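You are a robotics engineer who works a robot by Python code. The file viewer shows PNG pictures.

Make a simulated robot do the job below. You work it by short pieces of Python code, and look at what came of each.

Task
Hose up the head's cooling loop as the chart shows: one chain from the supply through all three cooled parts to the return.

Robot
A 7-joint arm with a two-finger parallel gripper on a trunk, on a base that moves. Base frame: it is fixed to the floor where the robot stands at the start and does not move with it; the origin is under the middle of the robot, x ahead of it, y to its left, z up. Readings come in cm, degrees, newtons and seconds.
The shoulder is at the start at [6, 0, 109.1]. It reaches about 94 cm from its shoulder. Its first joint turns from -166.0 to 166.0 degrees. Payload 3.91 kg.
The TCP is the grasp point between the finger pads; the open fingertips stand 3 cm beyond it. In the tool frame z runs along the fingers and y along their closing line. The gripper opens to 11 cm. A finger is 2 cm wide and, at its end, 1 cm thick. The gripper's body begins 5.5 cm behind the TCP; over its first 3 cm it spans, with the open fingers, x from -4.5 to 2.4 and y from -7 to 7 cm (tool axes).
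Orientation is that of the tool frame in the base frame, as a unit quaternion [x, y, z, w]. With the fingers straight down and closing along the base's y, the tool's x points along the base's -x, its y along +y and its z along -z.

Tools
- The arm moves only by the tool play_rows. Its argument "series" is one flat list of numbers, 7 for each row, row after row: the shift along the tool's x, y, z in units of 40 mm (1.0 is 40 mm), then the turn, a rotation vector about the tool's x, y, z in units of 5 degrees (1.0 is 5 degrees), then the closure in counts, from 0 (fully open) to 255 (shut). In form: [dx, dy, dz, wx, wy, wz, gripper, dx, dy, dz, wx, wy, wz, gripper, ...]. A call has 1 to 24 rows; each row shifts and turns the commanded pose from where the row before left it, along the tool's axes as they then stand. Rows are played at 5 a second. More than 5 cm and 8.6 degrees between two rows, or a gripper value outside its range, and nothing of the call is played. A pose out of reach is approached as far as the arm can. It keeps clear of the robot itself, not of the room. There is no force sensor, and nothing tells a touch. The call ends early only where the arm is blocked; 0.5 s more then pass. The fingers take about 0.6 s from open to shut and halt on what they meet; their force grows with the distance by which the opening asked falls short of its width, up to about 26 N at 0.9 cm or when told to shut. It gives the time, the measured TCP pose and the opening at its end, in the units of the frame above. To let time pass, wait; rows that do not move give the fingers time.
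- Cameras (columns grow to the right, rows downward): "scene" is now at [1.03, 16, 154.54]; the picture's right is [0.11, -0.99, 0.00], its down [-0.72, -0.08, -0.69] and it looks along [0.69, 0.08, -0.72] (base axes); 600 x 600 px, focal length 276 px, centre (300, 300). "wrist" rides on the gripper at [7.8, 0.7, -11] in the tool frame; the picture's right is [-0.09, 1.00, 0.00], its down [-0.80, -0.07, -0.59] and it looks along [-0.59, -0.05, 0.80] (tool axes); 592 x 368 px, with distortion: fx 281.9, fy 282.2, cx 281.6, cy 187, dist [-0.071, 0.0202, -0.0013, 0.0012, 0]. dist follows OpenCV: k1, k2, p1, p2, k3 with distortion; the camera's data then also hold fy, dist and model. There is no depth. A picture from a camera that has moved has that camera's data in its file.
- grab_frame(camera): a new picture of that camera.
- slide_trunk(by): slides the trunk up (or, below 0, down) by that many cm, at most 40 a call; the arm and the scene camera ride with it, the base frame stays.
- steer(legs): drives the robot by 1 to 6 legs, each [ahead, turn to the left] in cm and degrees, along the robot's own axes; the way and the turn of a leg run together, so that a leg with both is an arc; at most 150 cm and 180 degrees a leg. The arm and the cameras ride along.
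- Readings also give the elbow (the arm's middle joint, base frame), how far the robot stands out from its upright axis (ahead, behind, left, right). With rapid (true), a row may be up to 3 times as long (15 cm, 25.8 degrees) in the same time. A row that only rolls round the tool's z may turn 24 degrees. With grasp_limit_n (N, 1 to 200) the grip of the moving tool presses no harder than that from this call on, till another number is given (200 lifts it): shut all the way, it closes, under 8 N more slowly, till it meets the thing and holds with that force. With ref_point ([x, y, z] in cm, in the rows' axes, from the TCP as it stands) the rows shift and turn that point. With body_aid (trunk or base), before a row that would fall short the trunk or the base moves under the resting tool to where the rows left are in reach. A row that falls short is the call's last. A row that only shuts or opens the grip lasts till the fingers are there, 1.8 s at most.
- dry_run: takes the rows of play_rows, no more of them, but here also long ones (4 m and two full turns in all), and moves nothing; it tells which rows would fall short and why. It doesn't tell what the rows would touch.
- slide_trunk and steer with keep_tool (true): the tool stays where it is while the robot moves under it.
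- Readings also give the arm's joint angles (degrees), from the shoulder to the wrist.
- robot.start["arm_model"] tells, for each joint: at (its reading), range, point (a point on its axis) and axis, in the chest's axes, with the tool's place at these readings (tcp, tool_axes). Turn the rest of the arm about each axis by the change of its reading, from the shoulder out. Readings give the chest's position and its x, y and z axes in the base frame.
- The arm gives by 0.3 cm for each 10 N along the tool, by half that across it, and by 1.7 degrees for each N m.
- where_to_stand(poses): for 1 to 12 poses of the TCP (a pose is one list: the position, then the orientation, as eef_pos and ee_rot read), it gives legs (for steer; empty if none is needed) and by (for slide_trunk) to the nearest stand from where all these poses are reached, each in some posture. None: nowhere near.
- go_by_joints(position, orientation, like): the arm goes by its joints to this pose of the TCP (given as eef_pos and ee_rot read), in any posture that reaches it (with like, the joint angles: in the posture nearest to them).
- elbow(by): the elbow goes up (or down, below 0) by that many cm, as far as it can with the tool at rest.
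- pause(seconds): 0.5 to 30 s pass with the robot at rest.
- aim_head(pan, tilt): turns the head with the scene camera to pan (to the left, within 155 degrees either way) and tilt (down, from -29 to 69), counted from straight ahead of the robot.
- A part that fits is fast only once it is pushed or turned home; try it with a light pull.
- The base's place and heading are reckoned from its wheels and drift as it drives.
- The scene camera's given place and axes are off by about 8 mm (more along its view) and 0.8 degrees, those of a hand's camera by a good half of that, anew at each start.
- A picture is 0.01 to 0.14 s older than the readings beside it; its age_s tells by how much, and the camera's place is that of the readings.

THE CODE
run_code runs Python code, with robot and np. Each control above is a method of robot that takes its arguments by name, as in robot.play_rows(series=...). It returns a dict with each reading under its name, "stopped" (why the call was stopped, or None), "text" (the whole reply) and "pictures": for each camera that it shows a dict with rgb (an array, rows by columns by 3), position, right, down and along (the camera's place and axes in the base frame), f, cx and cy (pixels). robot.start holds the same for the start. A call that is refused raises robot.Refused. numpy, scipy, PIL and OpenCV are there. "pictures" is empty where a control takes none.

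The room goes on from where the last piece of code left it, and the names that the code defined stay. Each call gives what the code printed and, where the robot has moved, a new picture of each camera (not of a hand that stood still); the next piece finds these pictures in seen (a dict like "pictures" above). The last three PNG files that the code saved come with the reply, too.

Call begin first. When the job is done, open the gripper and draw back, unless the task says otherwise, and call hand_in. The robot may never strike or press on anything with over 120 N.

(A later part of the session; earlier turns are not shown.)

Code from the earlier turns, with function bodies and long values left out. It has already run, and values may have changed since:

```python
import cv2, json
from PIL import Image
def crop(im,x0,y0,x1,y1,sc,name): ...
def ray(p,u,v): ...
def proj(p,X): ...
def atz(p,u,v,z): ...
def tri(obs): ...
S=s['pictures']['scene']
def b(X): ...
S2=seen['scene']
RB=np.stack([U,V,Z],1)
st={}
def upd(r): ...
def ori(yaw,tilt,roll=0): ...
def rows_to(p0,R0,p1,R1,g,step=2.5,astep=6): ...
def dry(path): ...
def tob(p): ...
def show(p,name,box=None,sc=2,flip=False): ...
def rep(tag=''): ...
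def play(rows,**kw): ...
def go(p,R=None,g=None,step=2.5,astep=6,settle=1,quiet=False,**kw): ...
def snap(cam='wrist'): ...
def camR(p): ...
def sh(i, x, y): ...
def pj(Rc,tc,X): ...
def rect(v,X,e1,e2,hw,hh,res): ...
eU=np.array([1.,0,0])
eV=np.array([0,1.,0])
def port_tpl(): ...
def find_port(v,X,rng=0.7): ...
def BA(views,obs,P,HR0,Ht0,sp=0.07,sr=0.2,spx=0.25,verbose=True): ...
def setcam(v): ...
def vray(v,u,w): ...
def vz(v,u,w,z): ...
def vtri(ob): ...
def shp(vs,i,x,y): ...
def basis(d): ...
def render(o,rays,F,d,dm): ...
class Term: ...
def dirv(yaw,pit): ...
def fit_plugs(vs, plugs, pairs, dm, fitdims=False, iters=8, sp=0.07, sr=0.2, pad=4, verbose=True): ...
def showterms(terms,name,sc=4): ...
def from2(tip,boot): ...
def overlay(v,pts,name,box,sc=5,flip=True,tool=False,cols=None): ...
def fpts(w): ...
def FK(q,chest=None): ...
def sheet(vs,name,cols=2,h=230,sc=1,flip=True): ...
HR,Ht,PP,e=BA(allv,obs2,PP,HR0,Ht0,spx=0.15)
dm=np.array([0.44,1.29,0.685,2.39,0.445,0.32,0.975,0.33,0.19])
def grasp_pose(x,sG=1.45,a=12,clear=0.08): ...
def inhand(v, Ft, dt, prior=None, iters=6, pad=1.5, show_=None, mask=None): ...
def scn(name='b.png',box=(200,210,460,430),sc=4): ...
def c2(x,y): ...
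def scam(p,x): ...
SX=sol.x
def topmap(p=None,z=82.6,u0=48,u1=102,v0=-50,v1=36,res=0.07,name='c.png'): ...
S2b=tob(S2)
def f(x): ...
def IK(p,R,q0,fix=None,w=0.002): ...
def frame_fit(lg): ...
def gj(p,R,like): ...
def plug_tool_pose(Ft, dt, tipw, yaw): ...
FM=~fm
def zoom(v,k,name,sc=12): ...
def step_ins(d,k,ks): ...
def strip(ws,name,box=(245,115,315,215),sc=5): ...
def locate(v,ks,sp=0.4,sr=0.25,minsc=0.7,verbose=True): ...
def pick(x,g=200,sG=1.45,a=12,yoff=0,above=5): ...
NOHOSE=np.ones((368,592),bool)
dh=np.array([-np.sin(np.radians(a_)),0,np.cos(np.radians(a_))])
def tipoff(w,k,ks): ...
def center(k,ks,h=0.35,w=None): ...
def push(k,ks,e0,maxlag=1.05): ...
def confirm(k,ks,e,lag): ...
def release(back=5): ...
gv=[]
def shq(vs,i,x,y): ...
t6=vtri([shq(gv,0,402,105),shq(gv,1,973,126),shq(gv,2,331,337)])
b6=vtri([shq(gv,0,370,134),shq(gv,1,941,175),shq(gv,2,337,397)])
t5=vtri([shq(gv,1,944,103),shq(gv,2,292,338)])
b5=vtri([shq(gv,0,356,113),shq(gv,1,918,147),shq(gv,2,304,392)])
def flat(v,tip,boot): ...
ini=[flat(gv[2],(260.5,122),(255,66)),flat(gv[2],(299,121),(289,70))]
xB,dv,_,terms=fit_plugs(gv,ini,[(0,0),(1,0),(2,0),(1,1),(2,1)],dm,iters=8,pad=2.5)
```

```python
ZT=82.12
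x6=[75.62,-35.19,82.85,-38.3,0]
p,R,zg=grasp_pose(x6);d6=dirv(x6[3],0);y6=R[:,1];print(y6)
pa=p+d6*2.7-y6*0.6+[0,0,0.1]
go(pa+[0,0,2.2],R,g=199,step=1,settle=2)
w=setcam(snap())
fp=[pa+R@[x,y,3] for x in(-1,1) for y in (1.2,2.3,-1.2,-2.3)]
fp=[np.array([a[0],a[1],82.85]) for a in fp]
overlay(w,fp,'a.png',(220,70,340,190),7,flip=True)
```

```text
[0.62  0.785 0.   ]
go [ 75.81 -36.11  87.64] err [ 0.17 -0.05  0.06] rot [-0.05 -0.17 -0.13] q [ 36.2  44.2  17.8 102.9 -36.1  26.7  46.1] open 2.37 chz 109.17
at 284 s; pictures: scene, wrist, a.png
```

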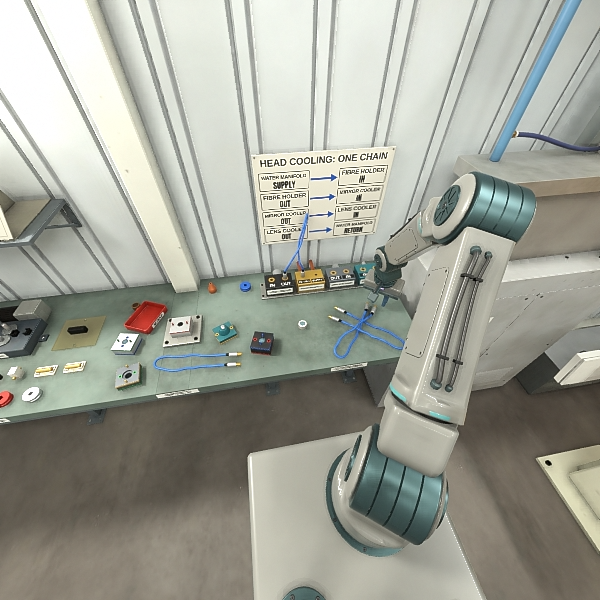

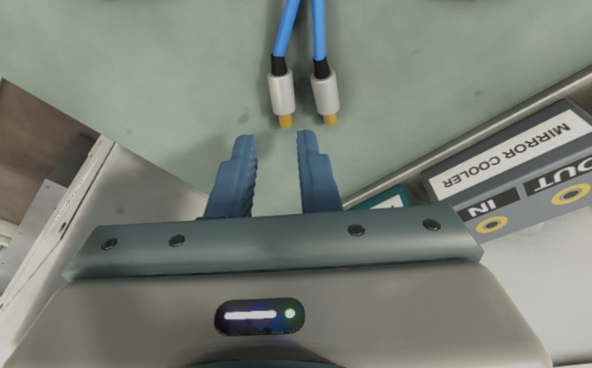

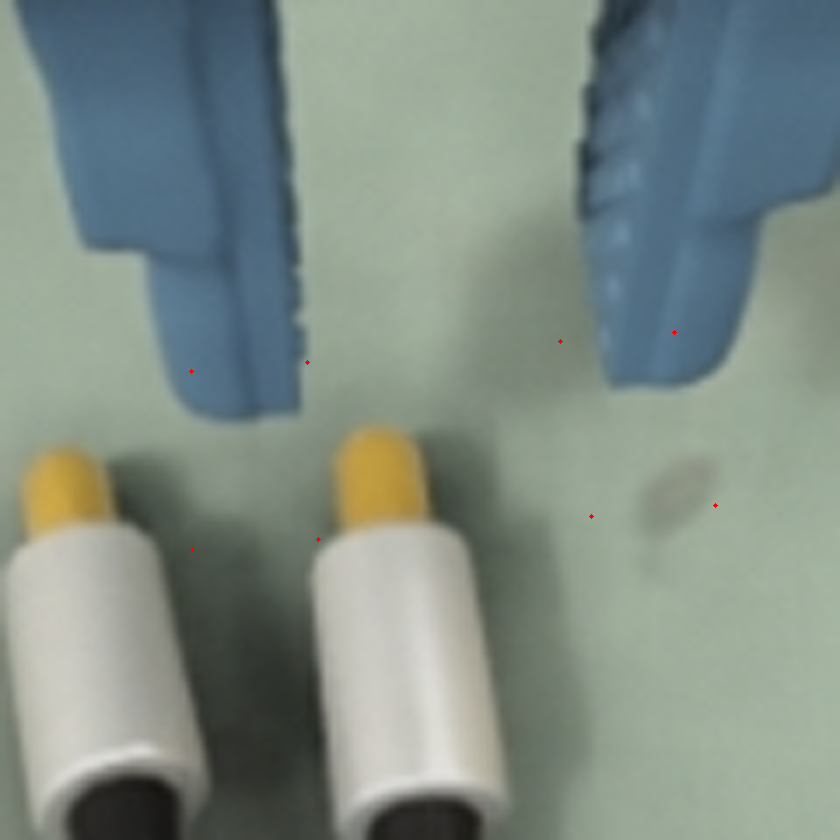

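```python
go(pa+y6*.1,R,step=.5,settle=1)
go(pa+y6*0.7-d6*0.0,R,step=.3,settle=1,quiet=True)
go(pa+y6*0.95-d6*0.7,R,step=.3,settle=1,quiet=True)
go(p+y6*0.3+[0,0,.1],R,step=.4,settle=1,quiet=True)
go(p,R,step=.3,settle=2)
v0=setcam(snap())
Ft=R.T@(np.array(x6[:3])-p);dt=R.T@d6;print(Ft,dt)
Ft1,dt1,T1=inhand(v0,Ft,dt,pad=2.5,mask=NOHOSE)
show(v0,'a.png',(220,90,340,210),7,True);showterms([T1],'b.png',5)
```

```text
go [ 75.88 -36.03  85.44] err [ 0.23 -0.17  0.09] rot [-0.14 -0.11 -0.14] q [ 34.6  46.7  15.8 102.4 -37.1  24.4  47.3] open 2.37 chz 109.17
go [ 74.07 -33.96  85.34] err [ 0.2  -0.14  0.08] rot [-0.14 -0.11 -0.14] q [ 31.7  44.1  13.3 107.9 -37.6  20.8  50.6] open 2.37 chz 109.17
[-1.418 -0.     2.85 ] [-0.978  0.     0.208]
inhand F [-1.719  0.236  3.274] tip [-2.993  0.242  3.475] a 81.04 side 0.25 sd [0.051 0.012 0.07  0.005 0.009] rms 9.2
at 290 s; pictures: scene, wrist, a.png, b.png
```

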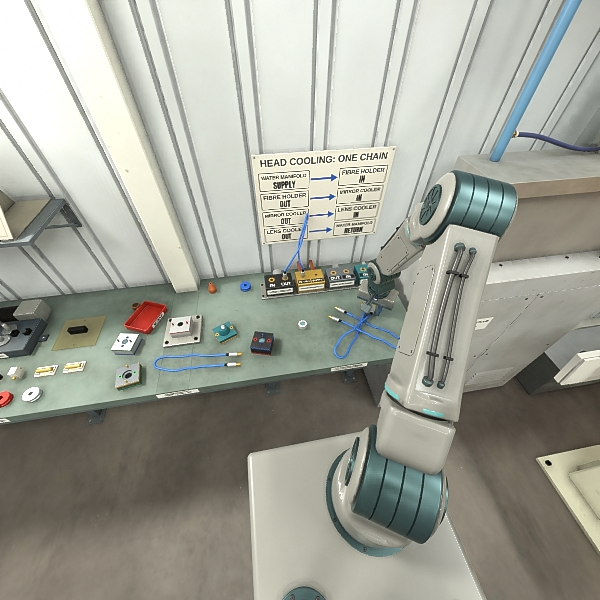

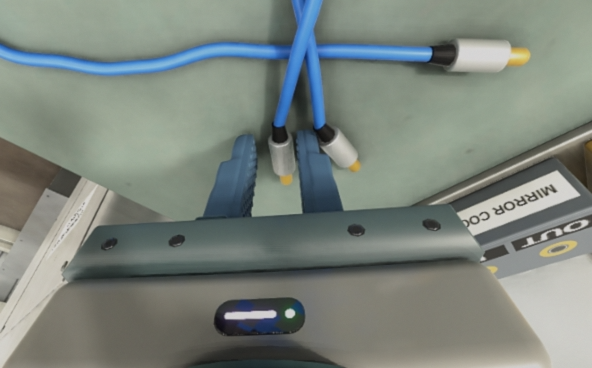

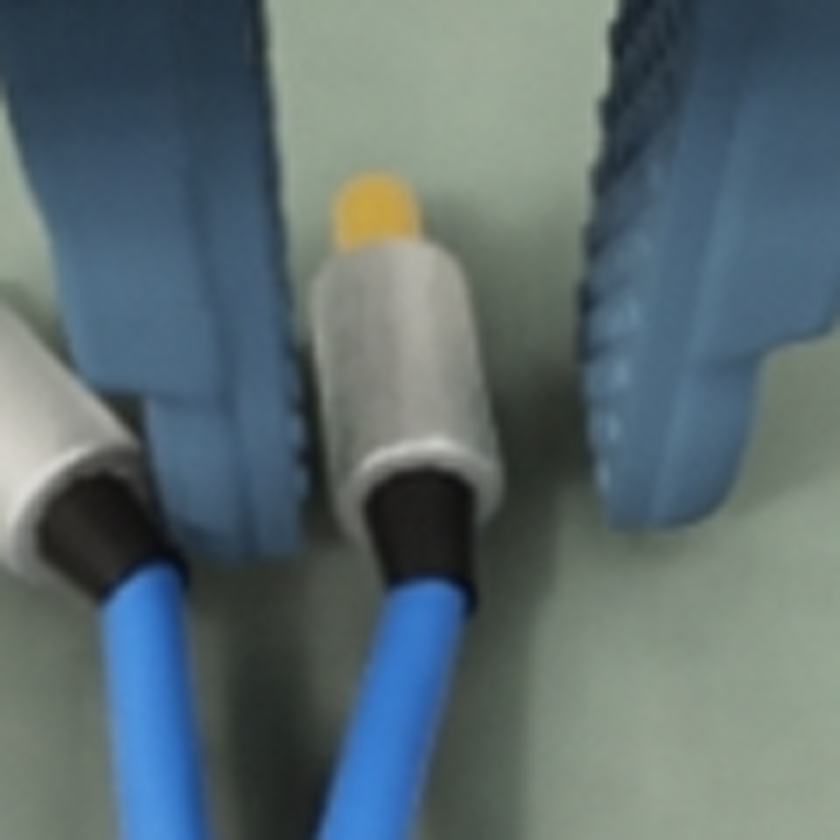

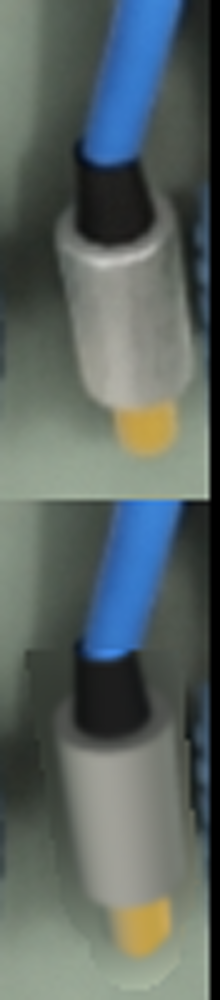

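```python
def flow(a,b_,box):
    A=cv2.cvtColor(a['rgb'],cv2.COLOR_RGB2GRAY).astype(np.float32);B=cv2.cvtColor(b_['rgb'],cv2.COLOR_RGB2GRAY).astype(np.float32)
    m=np.zeros(A.shape,np.uint8);m[box[1]:box[3],box[0]:box[2]]=1
    Wm=np.eye(2,3,dtype=np.float32);_,Wm=cv2.findTransformECC(A,B,Wm,cv2.MOTION_TRANSLATION,(3,50,1e-5),m,3);return Wm[:,2]
prev=v0
for i in range(3):
    go(st['cp']+[0,0,-0.1]+y6*(0.07),step=.3,settle=2,quiet=True);w=setcam(snap());print(flow(prev,w,(420,30,540,85)),st['p']-st['cp']);prev=w
Ft1,dt1,T1=inhand(w,Ft1,dt1,pad=2.5,mask=NOHOSE)
```

```text
[-0.166 -0.076] [ 0.163 -0.182  0.178]
[-0.927  2.167] [ 0.072 -0.066  0.208]
[0.821 1.06 ] [ 0.01  -0.243 -0.022]
inhand F [-2.104  0.203  3.472] tip [-3.382  0.236  3.646] a 82.24 side 1.45 sd [0.034 0.01  0.049 0.004 0.006] rms 7.3
at 293 s; pictures: scene, wrist
```

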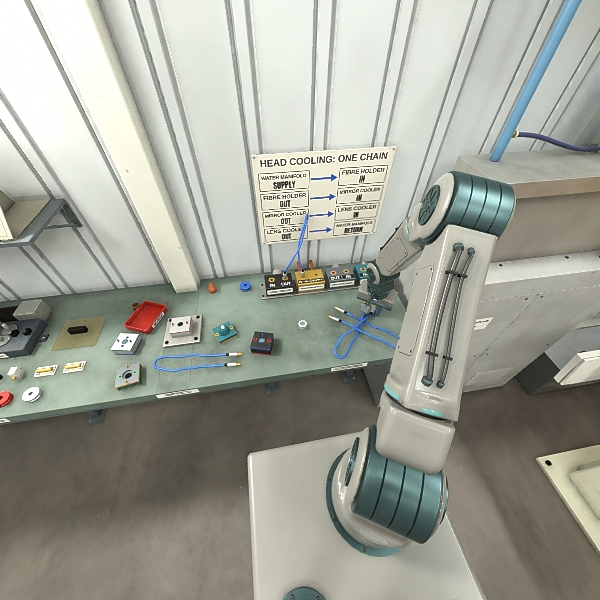

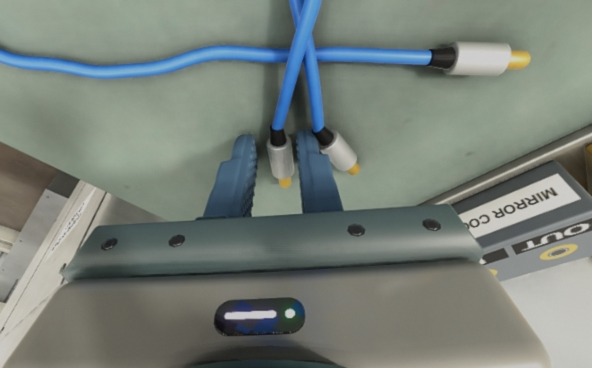

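```python
ZT=81.87;ZP=82.67
go(st['cp']+d6*0.15+[0,0,0.03]+y6*0.1,settle=2,quiet=True)
go(st['cp'],g=255,settle=3)
zgrasp=st['cp'][2];Rg=st['cR'].copy()
def seat(v,zgrasp,Rg,zp=None):
    zp=ZP if zp is None else zp
    F,d,T=inhand(v,[-1.45,0,2.85],dh,pad=2.5,mask=FM&NOHOSE,prior=[1,1,.1,.3,.02])
    tp=F+d*dm[1];l=tp-Ht
    # slide along the line of sight to the known height of a plug lying on the bench
    t=(zp-zgrasp-(Rg@Ht)[2])/(Rg@l)[2];tp2=Ht+t*l;print('tip by geometry',tp2);return tp2,T
v1=setcam(snap());tipt,T1=seat(v1,zgrasp,Rg)
go(st['cp']+[-1,1,5],step=1,settle=2)
v2=setcam(snap());tp_,T2=seat(v2,zgrasp,Rg);showterms([T1,T2],'a.png',5)
go((69,-28,102),ori(-45,8),step=1,astep=3,settle=2)
p=scn(box=(240,190,440,380),sc=5)
```

```text
go [ 74.38 -33.81  85.07] err [ 0.   -0.26  0.22] rot [-0.14 -0.11 -0.14] q [ 31.4  44.5  13.2 107.5 -37.6  20.9  50.7] open 1.26 chz 109.17
inhand F [-1.515 -0.027  2.933] tip [-2.782 -0.04   3.176] a 79.15 side -0.58 sd [0.034 0.012 0.046 0.005 0.006] rms 8.9
tip by geometry [-2.675 -0.03   3.025]
go [ 73.38 -32.81  90.07] err [0.04 0.02 0.1 ] rot [-0.14 -0.11 -0.14] q [ 34.2  37.6  17.6 110.5 -35.1  25.6  48.9] open 1.26 chz 109.01
inhand F [-1.441 -0.008  2.835] tip [-2.703 -0.013  3.101] a 78.11 side -0.24 sd [0.019 0.01  0.028 0.004 0.005] rms 10.2
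tip by geometry [-2.644 -0.008  3.018]
go [ 69. -28. 102.] err [-0.09  0.11 -0.01] rot [-0.24 -0.05  0.09] q [ 38.8  20.6  26.7 115.2 -20.8  41.1  46.7] open 1.26 chz 109.09
at 299 s; pictures: scene, wrist, a.png, b.png
```

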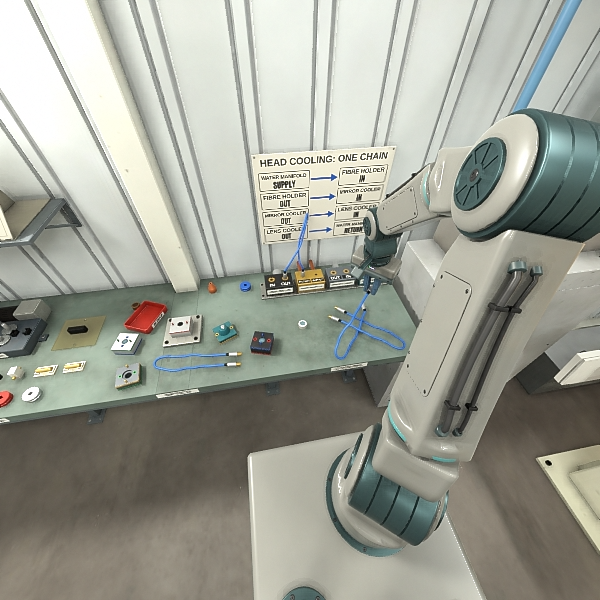

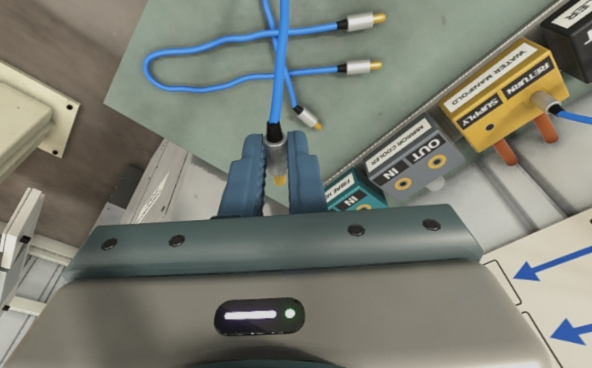

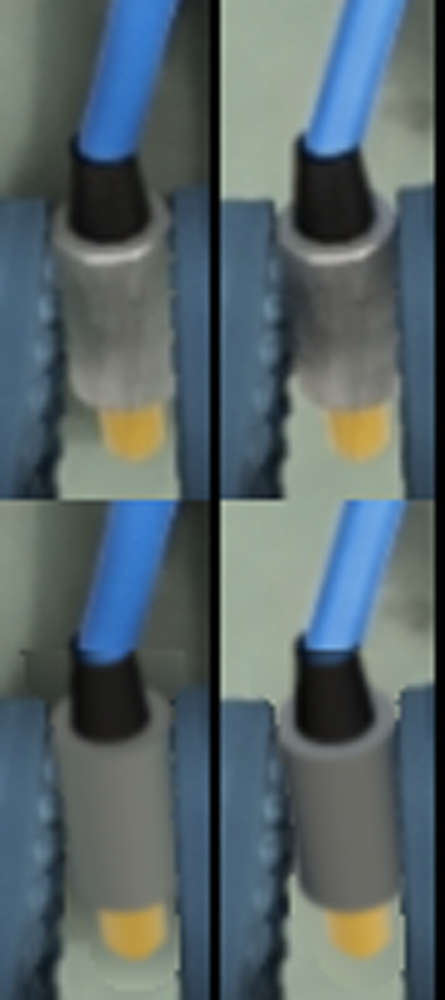

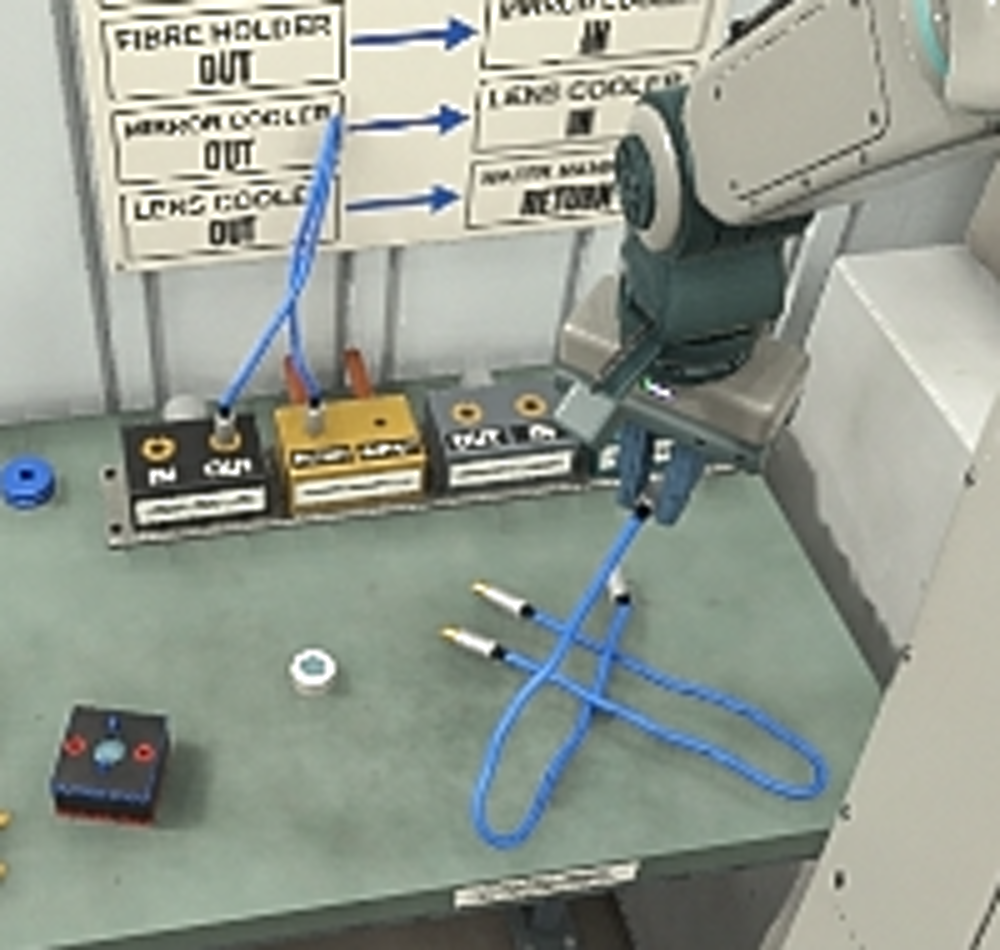

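```python
go((66,-23,114),ori(-50,8),step=0.8,astep=3,settle=3)
p1=snap('scene');show(p1,'a.png',(240,190,440,380),4)
go((66,-22,122),ori(-55,8),step=0.6,astep=3,settle=3)
p=scn(box=(240,190,440,380),sc=4)
```

```text
go [ 66. -23. 114.] err [ 0.01  0.13 -0.1 ] rot [-0.32 -0.37 -0.19] q [ 37.8   5.1  29.4 112.4  -9.6  57.3  47.1] open 1.26 chz 109.09
go [ 66. -22. 122.] err [-0.03  0.01 -0.08] rot [-0.02 -0.28  0.05] q [ 36.7   2.   28.7 102.1  -7.2  70.7  49.8] open 1.26 chz 109.09
at 307 s; pictures: scene, wrist, a.png, b.png
```

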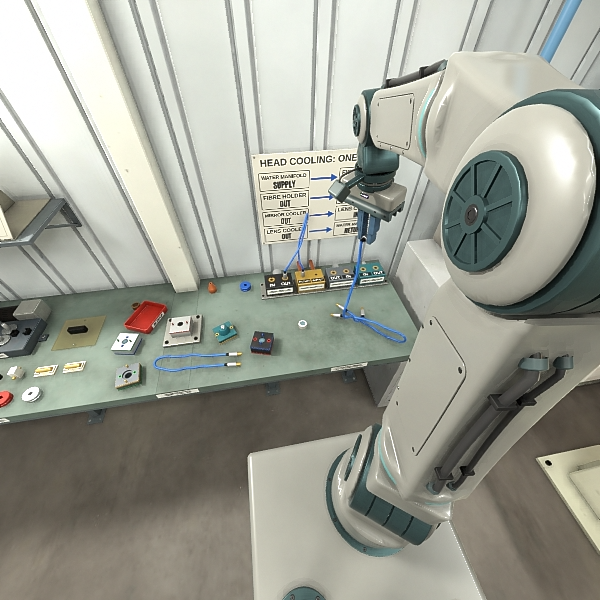

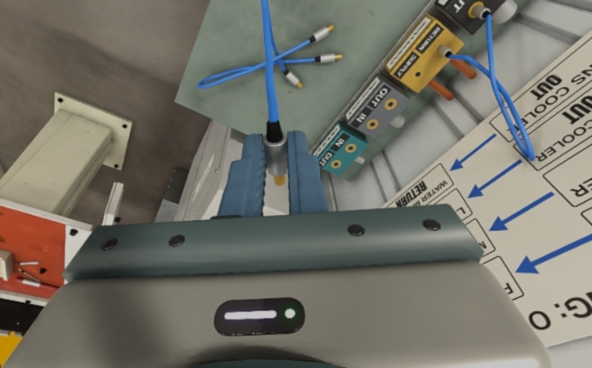

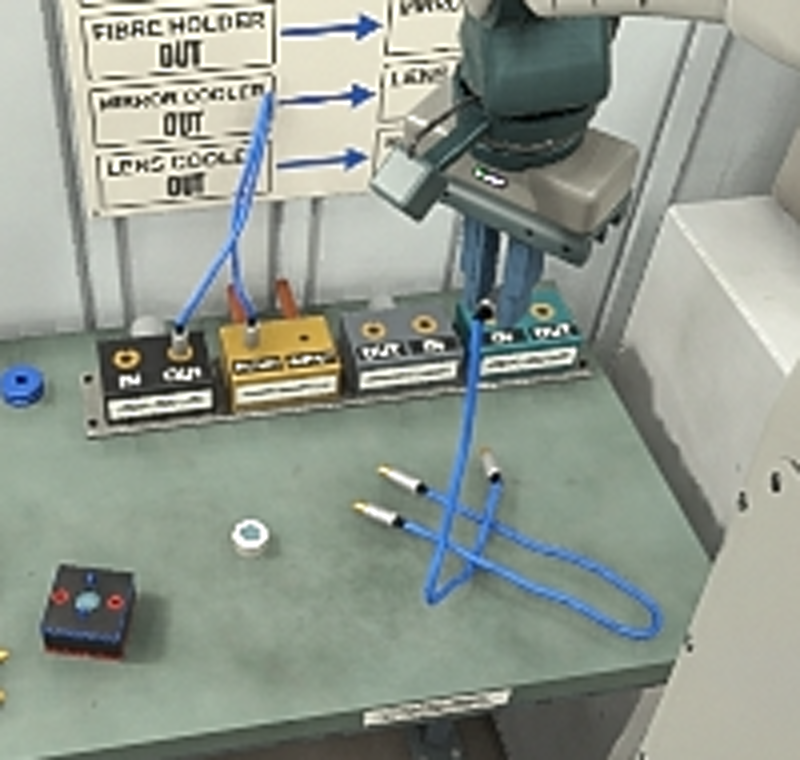

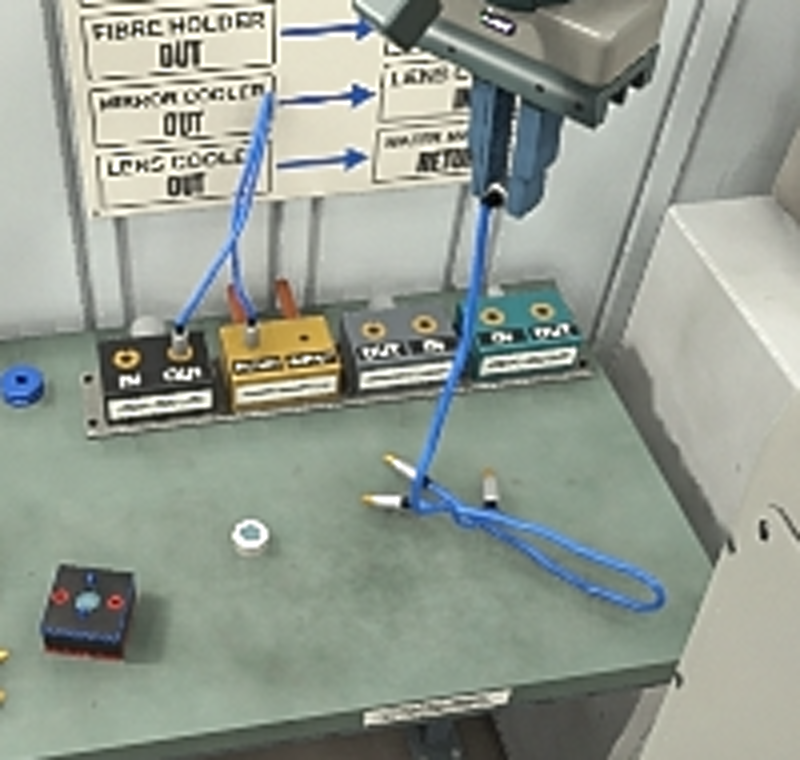

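```python
r=upd(robot.elbow(by=-4));print(st['q'],RB.T@np.array(r['elbow']))
go((67,-19,128),ori(-55,10),step=0.5,astep=3,settle=3)
p1=snap('scene');show(p1,'a.png',(240,190,440,380),4)
go((68,-18,133),ori(-55,12),step=0.5,astep=3,settle=5)
p=scn(box=(240,190,440,380),sc=4)
```

```text
[ 83.   28.2  99.1 102.1 -36.   81.6  77.6] [ 30.987 -30.868 142.77 ]
go [ 67. -19. 128.] err [ 0.14  0.06 -0.16] rot [-0.04 -0.31 -0.12] q [ 77.6  23.8  98.6  92.8 -33.5  88.3  77.2] open 1.26 chz 109.06
go [ 68. -18. 133.] err [-0.09  0.02  0.01] rot [-0.1  -0.16 -0.05] q [ 70.5  21.7  94.5  82.8 -33.7  95.4  75.4] open 1.26 chz 109.05
at 317 s; pictures: scene, wrist, a.png, b.png
```

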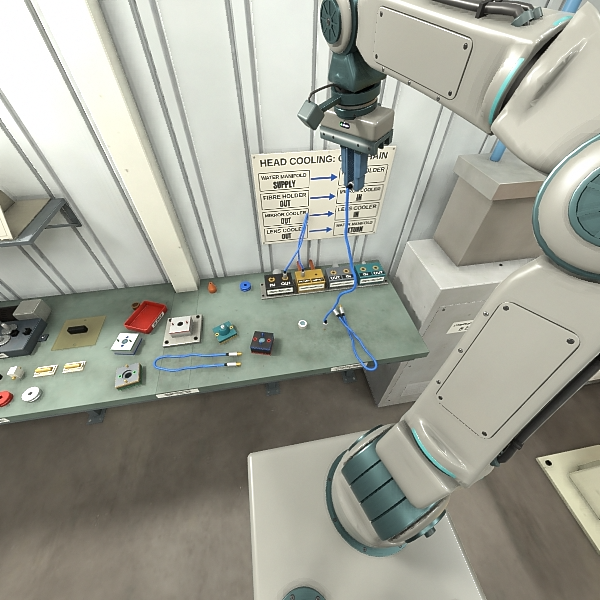

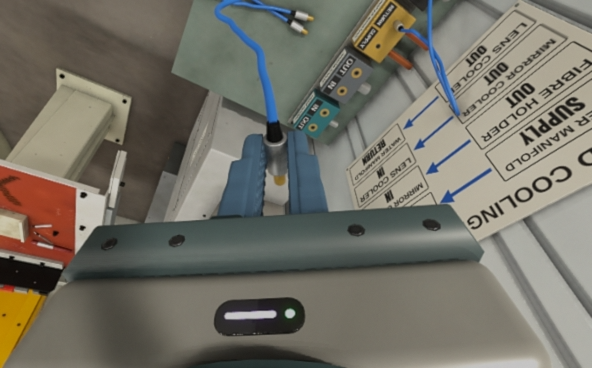

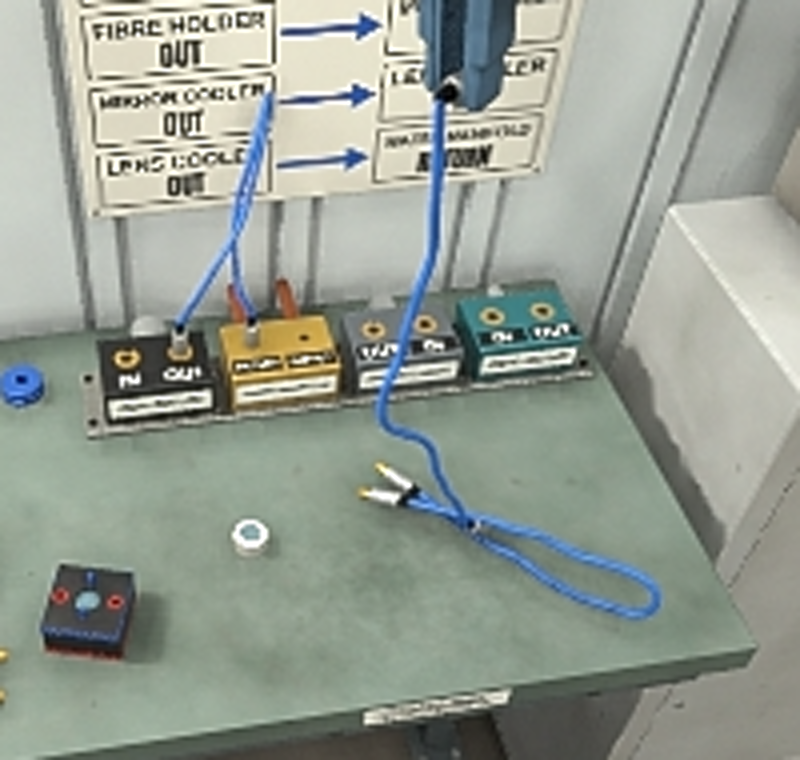

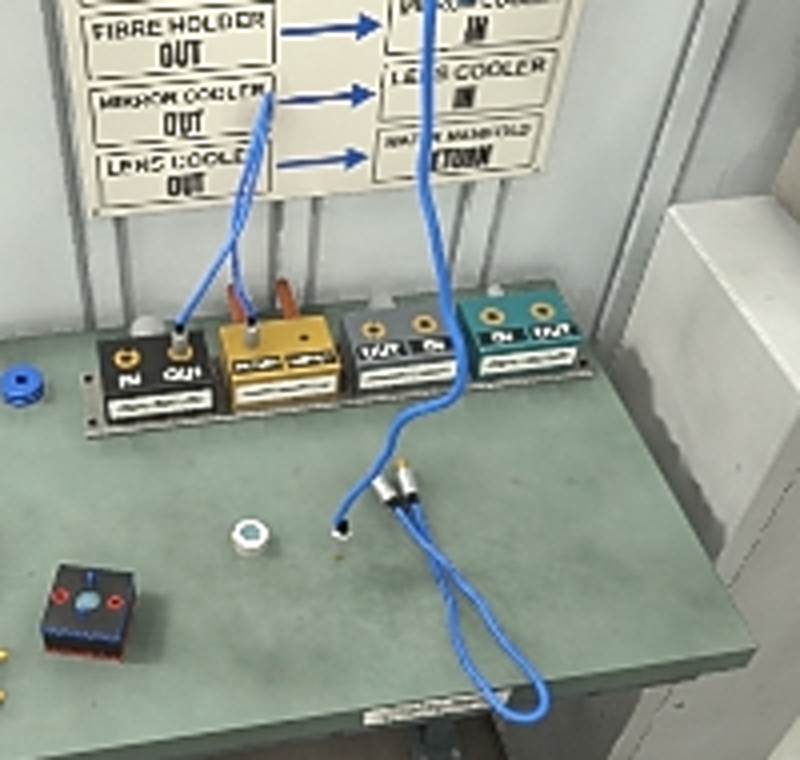

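```python
path=[((76,-16,132),ori(-70,12)),((79,-11,131),ori(-85,8)),((79,-11,127),ori(-85,8)),((79,-22,118),ori(-88,5)),((79,-32,106),ori(-95,0)),((80,-37,101),ori(-135,-30)),((84,-39,97),ori(-175,-70)),((88.4,-40,91),ori(-178,-78))]
r=dry(path)
if 'every row' in r['text']:
    for p,R in path[:2]: go(p,R,step=0.5,astep=2,settle=0)
    upd(robot.pause(seconds=5))
    p=scn(box=(240,190,440,380),sc=4)
```

```text
every row is in reach
go [ 76. -16. 132.] err [0.06 0.18 0.03] rot [-0.11 -0.09  0.1 ] q [ 38.6  31.1  72.6  64.9 -42.9 103.5  91.6] open 1.26 chz 109.07
go [ 79. -11. 131.] err [-0.11  0.17 -0.02] rot [-0.37 -0.13  0.22] q [ 24.4  37.4  67.   53.4 -43.8 109.3 109. ] open 1.26 chz 109.12
at 332 s; pictures: scene, wrist, b.png
```

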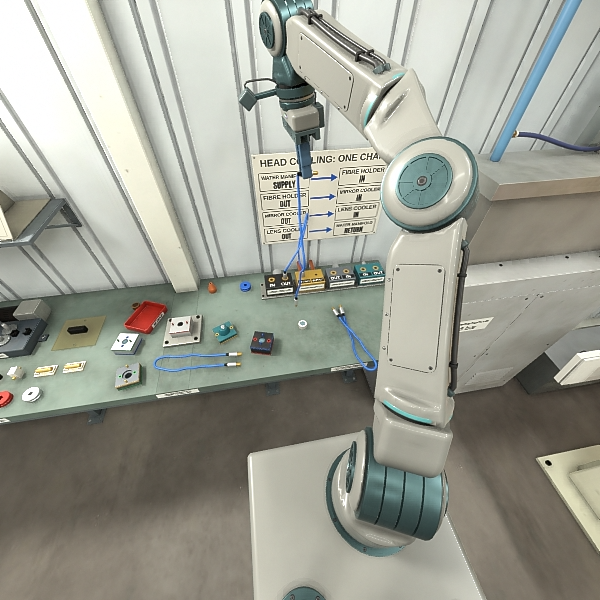

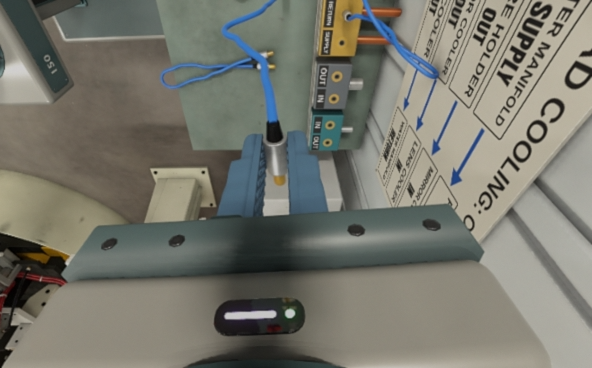

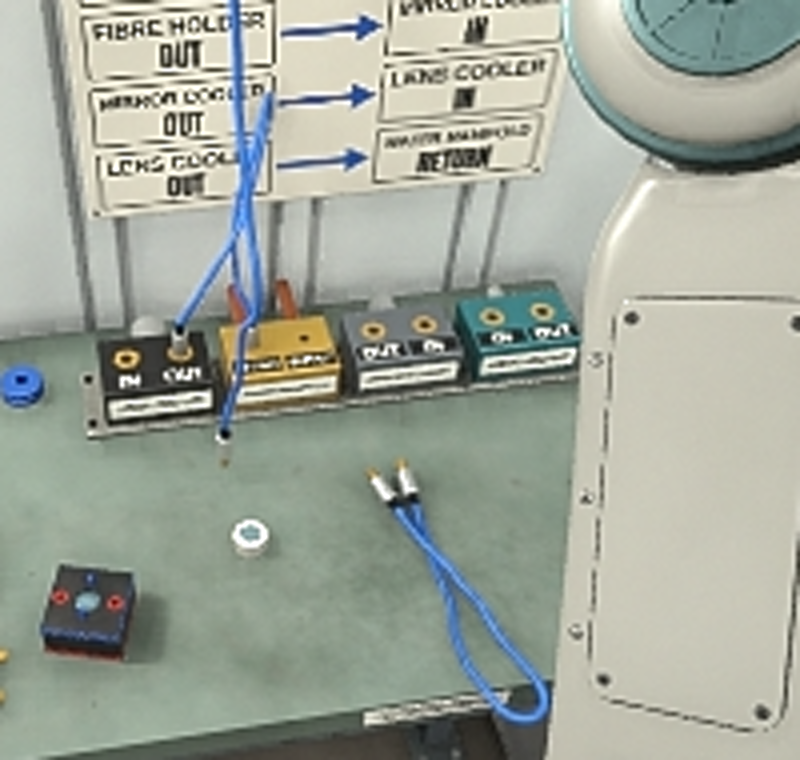

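```python
for p,R in [((79,-11,128),ori(-85,8)),((79,-15,125),ori(-85,8)),((79,-22,118),ori(-88,5))]: go(p,R,step=0.5,astep=2,settle=1)
p1=snap('scene');show(p1,'a.png',(240,190,440,380),4)
go((79,-32,106),ori(-95,0),step=0.7,astep=2,settle=2)
p=scn(box=(240,190,440,380),sc=4)
```

```text
go [ 79. -11. 128.] err [-0.11  0.1  -0.02] rot [-0.37 -0.13  0.22] q [ 28.   36.6  67.2  61.2 -41.9 103.7 111. ] open 1.26 chz 109.12
go [ 79. -15. 125.] err [ 0.13  0.13 -0.07] rot [-0.37 -0.13  0.22] q [ 35.   37.   68.1  67.5 -42.   98.3 108.9] open 1.26 chz 109.07
go [ 79. -22. 118.] err [-0.09 -0.06  0.05] rot [-0.44 -0.23  0.19] q [ 46.5  39.2  67.9  77.5 -41.1  87.7 107.4] open 1.26 chz 109.12
go [ 79. -32. 106.] err [-0.01 -0.15 -0.15] rot [-0.08 -0.31  0.22] q [ 56.   48.6  63.5  83.7 -44.1  74.7 106.7] open 1.26 chz 109.0
at 346 s; pictures: scene, wrist, a.png, b.png
```

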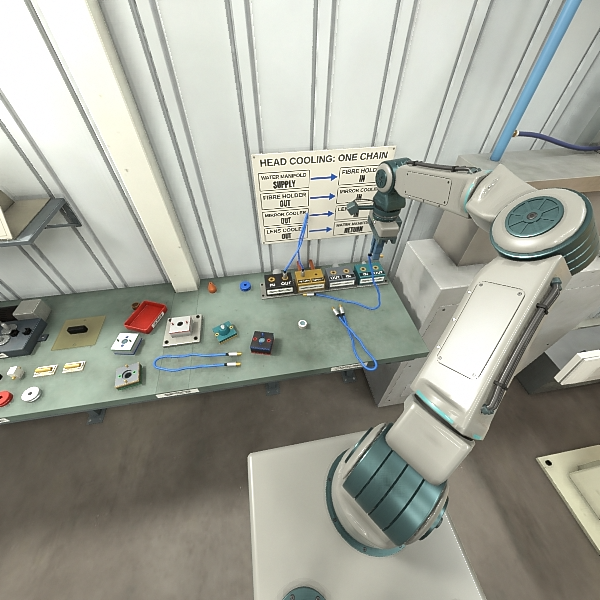

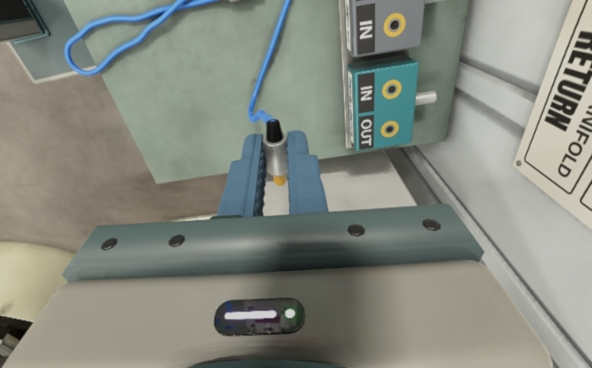

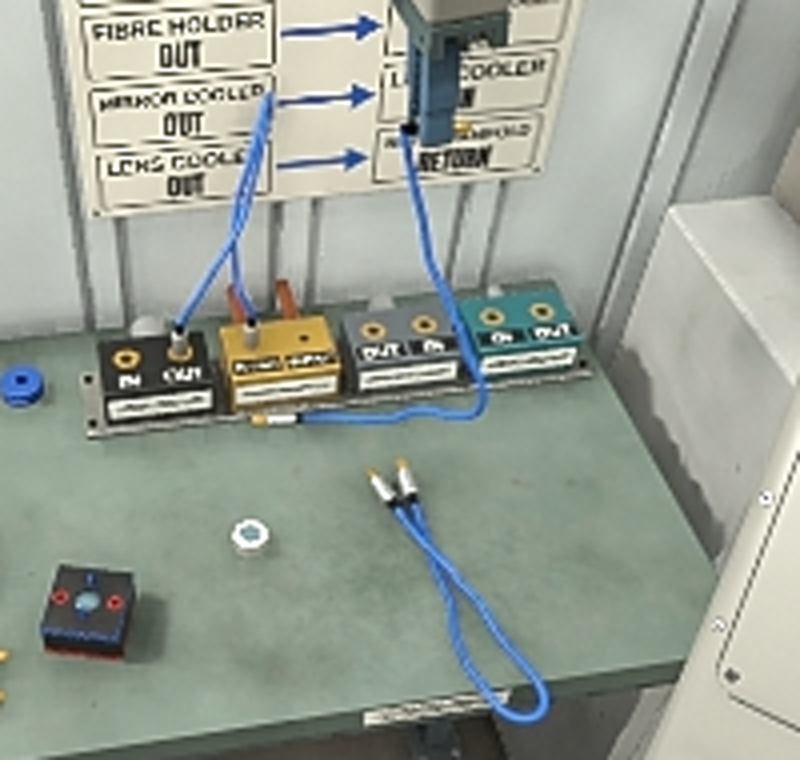

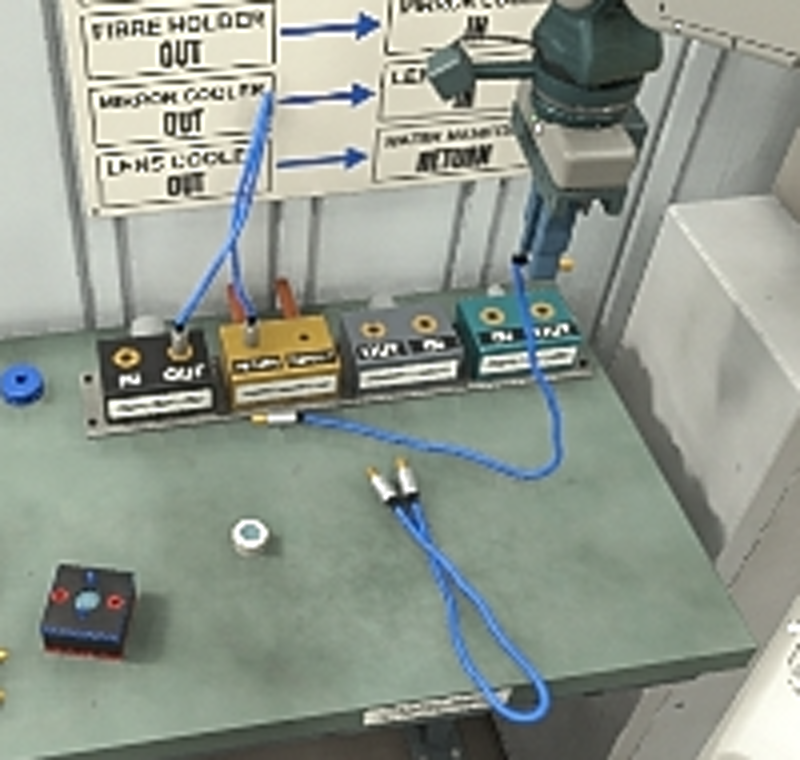

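```python
path=[((79,-20,120),ori(-88,5)),((78,-14,131),ori(-85,10)),((76,-6,131),ori(-85,10))]
r=dry(path)
if 'every row' in r['text']:
    for p,R in path: go(p,R,step=0.6,astep=2,settle=0)
    upd(robot.pause(seconds=5))
    p=scn(box=(240,190,440,380),sc=4)
```

```text
every row is in reach
go [ 79. -20. 120.] err [ 0.   -0.13 -0.12] rot [ 0.11 -0.4   0.52] q [ 44.5  38.4  68.8  75.5 -40.1  89.9 108.4] open 1.26 chz 108.96
go [ 78. -14. 131.] err [-0.14  0.   -0.01] rot [ 0.14 -0.48  0.04] q [ 30.4  35.   67.9  58.1 -43.3 107.2 107.1] open 1.26 chz 108.91
go [ 76.  -6. 131.] err [-0.2  -0.03 -0.12] rot [-0.08 -0.33  0.44] q [ 23.5  33.2  68.3  61.  -41.  107.5 116. ] open 1.26 chz 109.01
at 365 s; pictures: scene, wrist, b.png
```

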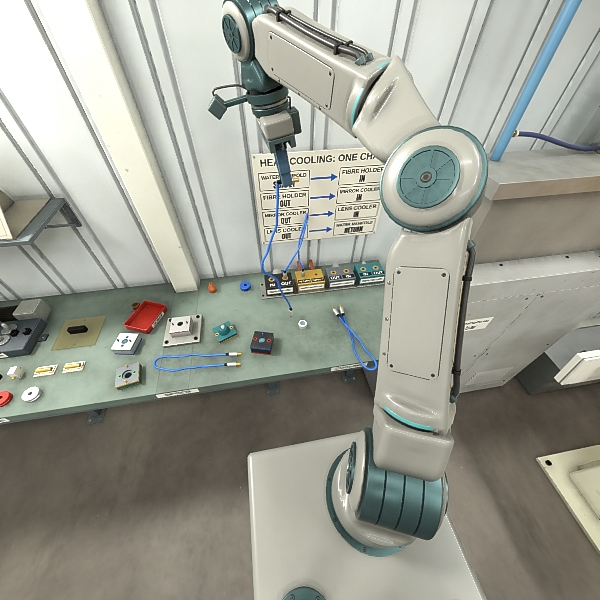

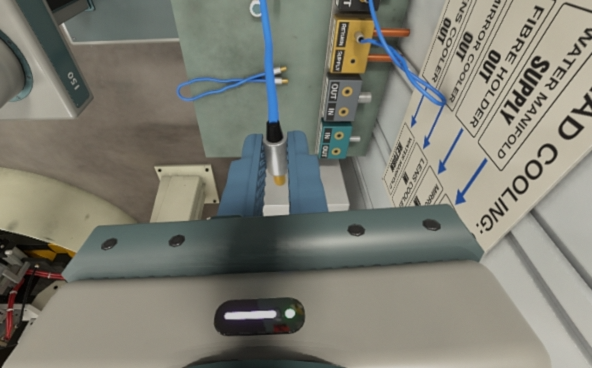

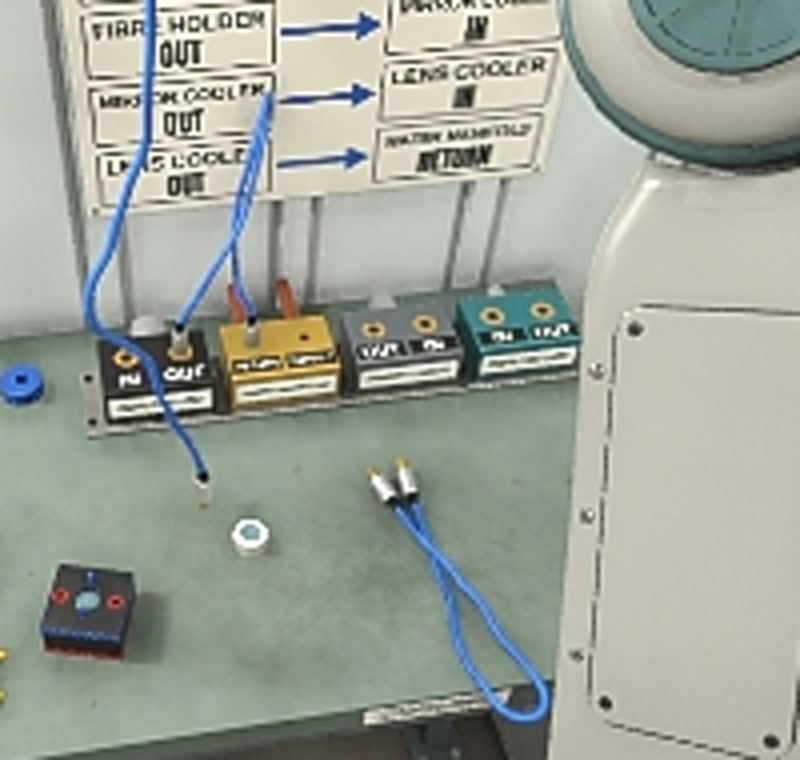

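```python
go((77,-1,131),ori(-85,10),step=0.4,astep=2,settle=0)
ims=[]
for i in range(6):
    upd(robot.pause(seconds=1.3));p=snap('scene');ims.append(cv2.resize(p['rgb'][215:345,245:325],None,fx=3,fy=3,interpolation=cv2.INTER_CUBIC))
Image.fromarray(np.hstack(ims)).save('a.png')
```

```text
go [ 77.  -1. 131.] err [-0.14  0.08 -0.11] rot [-0.06 -0.17  0.43] q [ 11.9  35.9  62.6  53.4 -42.1 110.2 118.3] open 1.26 chz 109.05
at 376 s; pictures: scene, wrist, a.png
```

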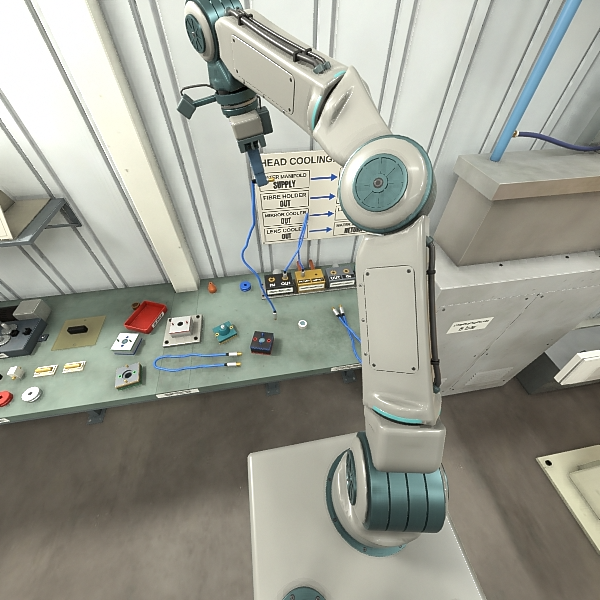

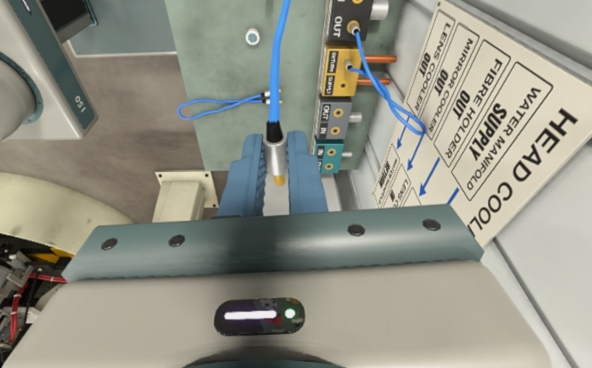

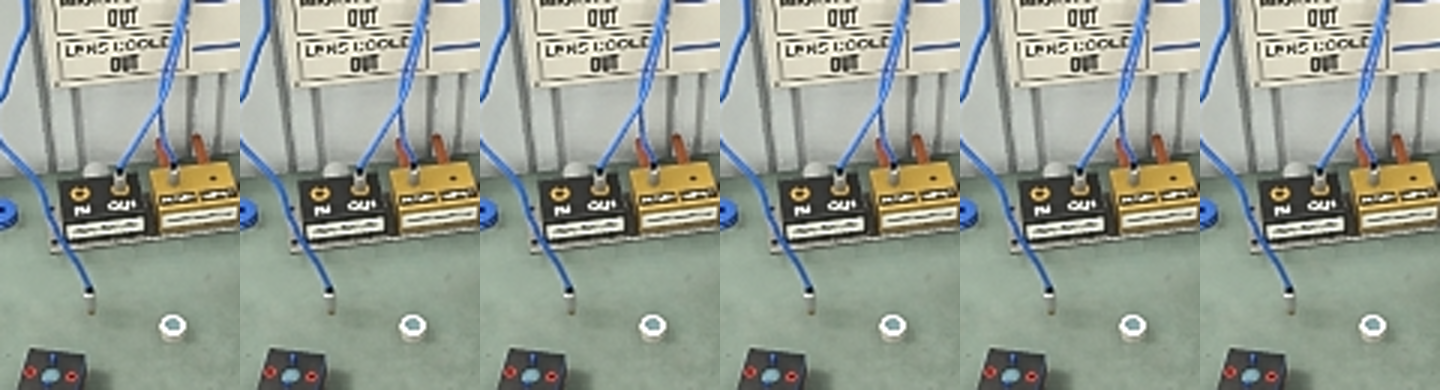

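```python
ims=[]
for p,R in [((79,-8,128),ori(-85,8)),((79,-18,122),ori(-88,5)),((79,-30,112),ori(-92,0))]:
    go(p,R,step=0.5,astep=2,settle=2);p_=snap('scene');ims.append(cv2.resize(p_['rgb'][215:365,245:405],None,fx=3,fy=3,interpolation=cv2.INTER_CUBIC))
Image.fromarray(np.hstack(ims)).save('a.png')
```

```text
go [ 79.  -8. 128.] err [-0.06 -0.12  0.05] rot [ 0.09 -0.36  0.3 ] q [ 22.6  35.6  62.1  59.5 -39.1 103.1 112.1] open 1.26 chz 109.05
go [ 79. -18. 122.] err [ 0.12 -0.17  0.  ] rot [-0.37 -0.32  0.26] q [ 39.8  35.6  64.2  72.4 -36.9  91.6 107.7] open 1.26 chz 109.2
go [ 79. -30. 112.] err [ 0.25 -0.03  0.11] rot [-0.07 -0.32  0.43] q [ 53.   42.7  62.   79.1 -37.6  79.6 101.2] open 1.26 chz 109.2
at 393 s; pictures: scene, wrist, a.png
```

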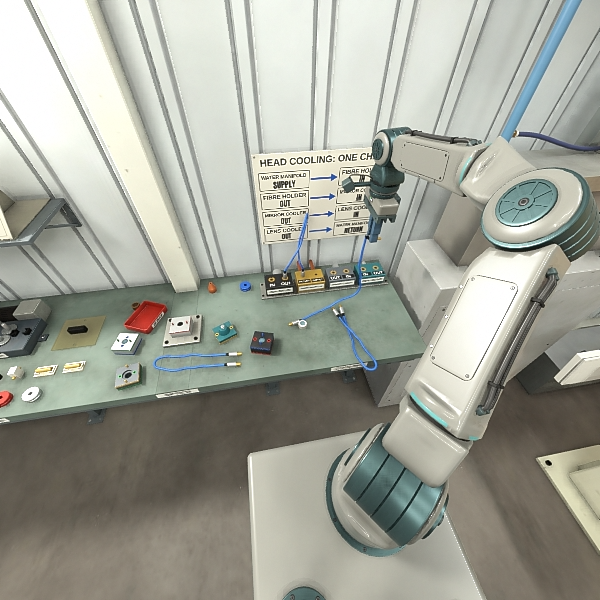

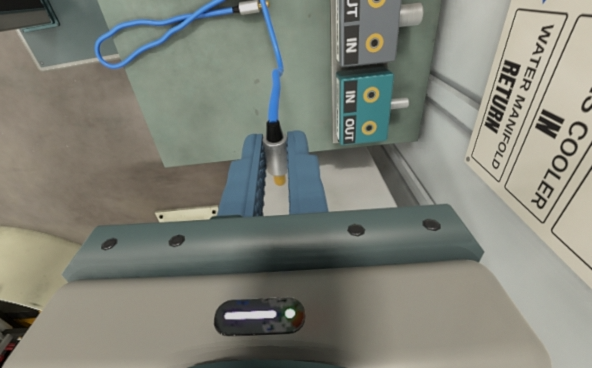

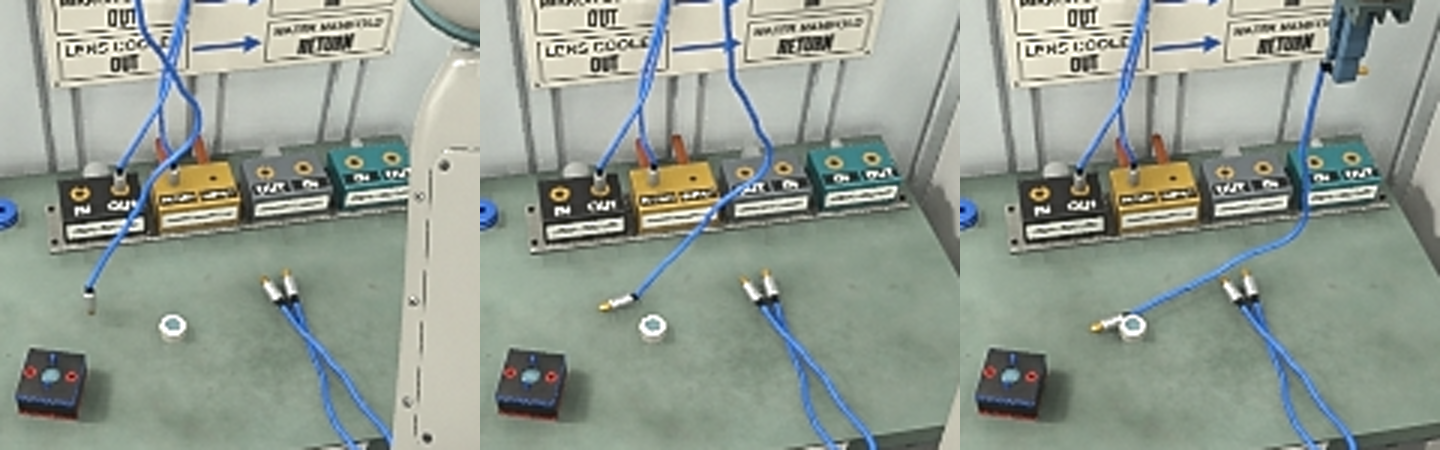

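```python
path=[((84,-22,120),ori(-80,12)),((83,-15,127),ori(-70,18)),((81,-10,131),ori(-65,18)),((80,3,131),ori(-55,22))]
r=dry(path)
ims=[]
if 'every row' in r['text']:
    for p,R in path:
        go(p,R,step=0.5,astep=2,settle=2);p_=snap('scene');ims.append(cv2.resize(p_['rgb'][235:355,235:355],None,fx=3,fy=3,interpolation=cv2.INTER_CUBIC))
    Image.fromarray(np.hstack(ims)).save('a.png')
```

```text
every row is in reach
go [ 84. -22. 120.] err [ 0.03 -0.03 -0.12] rot [-0.11 -0.07  0.46] q [ 33.6  41.7  58.5  63.6 -46.6  92.5  96.1] open 1.26 chz 109.31
go [ 83. -15. 127.] err [ 0.03  0.03 -0.04] rot [-0.11 -0.32  0.39] q [ 24.5  37.4  59.3  58.5 -50.3  99.1  91. ] open 1.26 chz 109.18
go [ 81. -10. 131.] err [-0.    0.21 -0.03] rot [-0.16 -0.15  0.51] q [ 19.3  35.5  61.5  54.7 -50.6 104.5  88.9] open 1.26 chz 108.98
go [ 80.   3. 131.] err [-0.28  0.11 -0.01] rot [-0.29 -0.3   0.35] q [  2.5  37.4  59.9  51.9 -56.1 106.2  91.4] open 1.26 chz 109.02
at 413 s; pictures: scene, wrist, a.png
```

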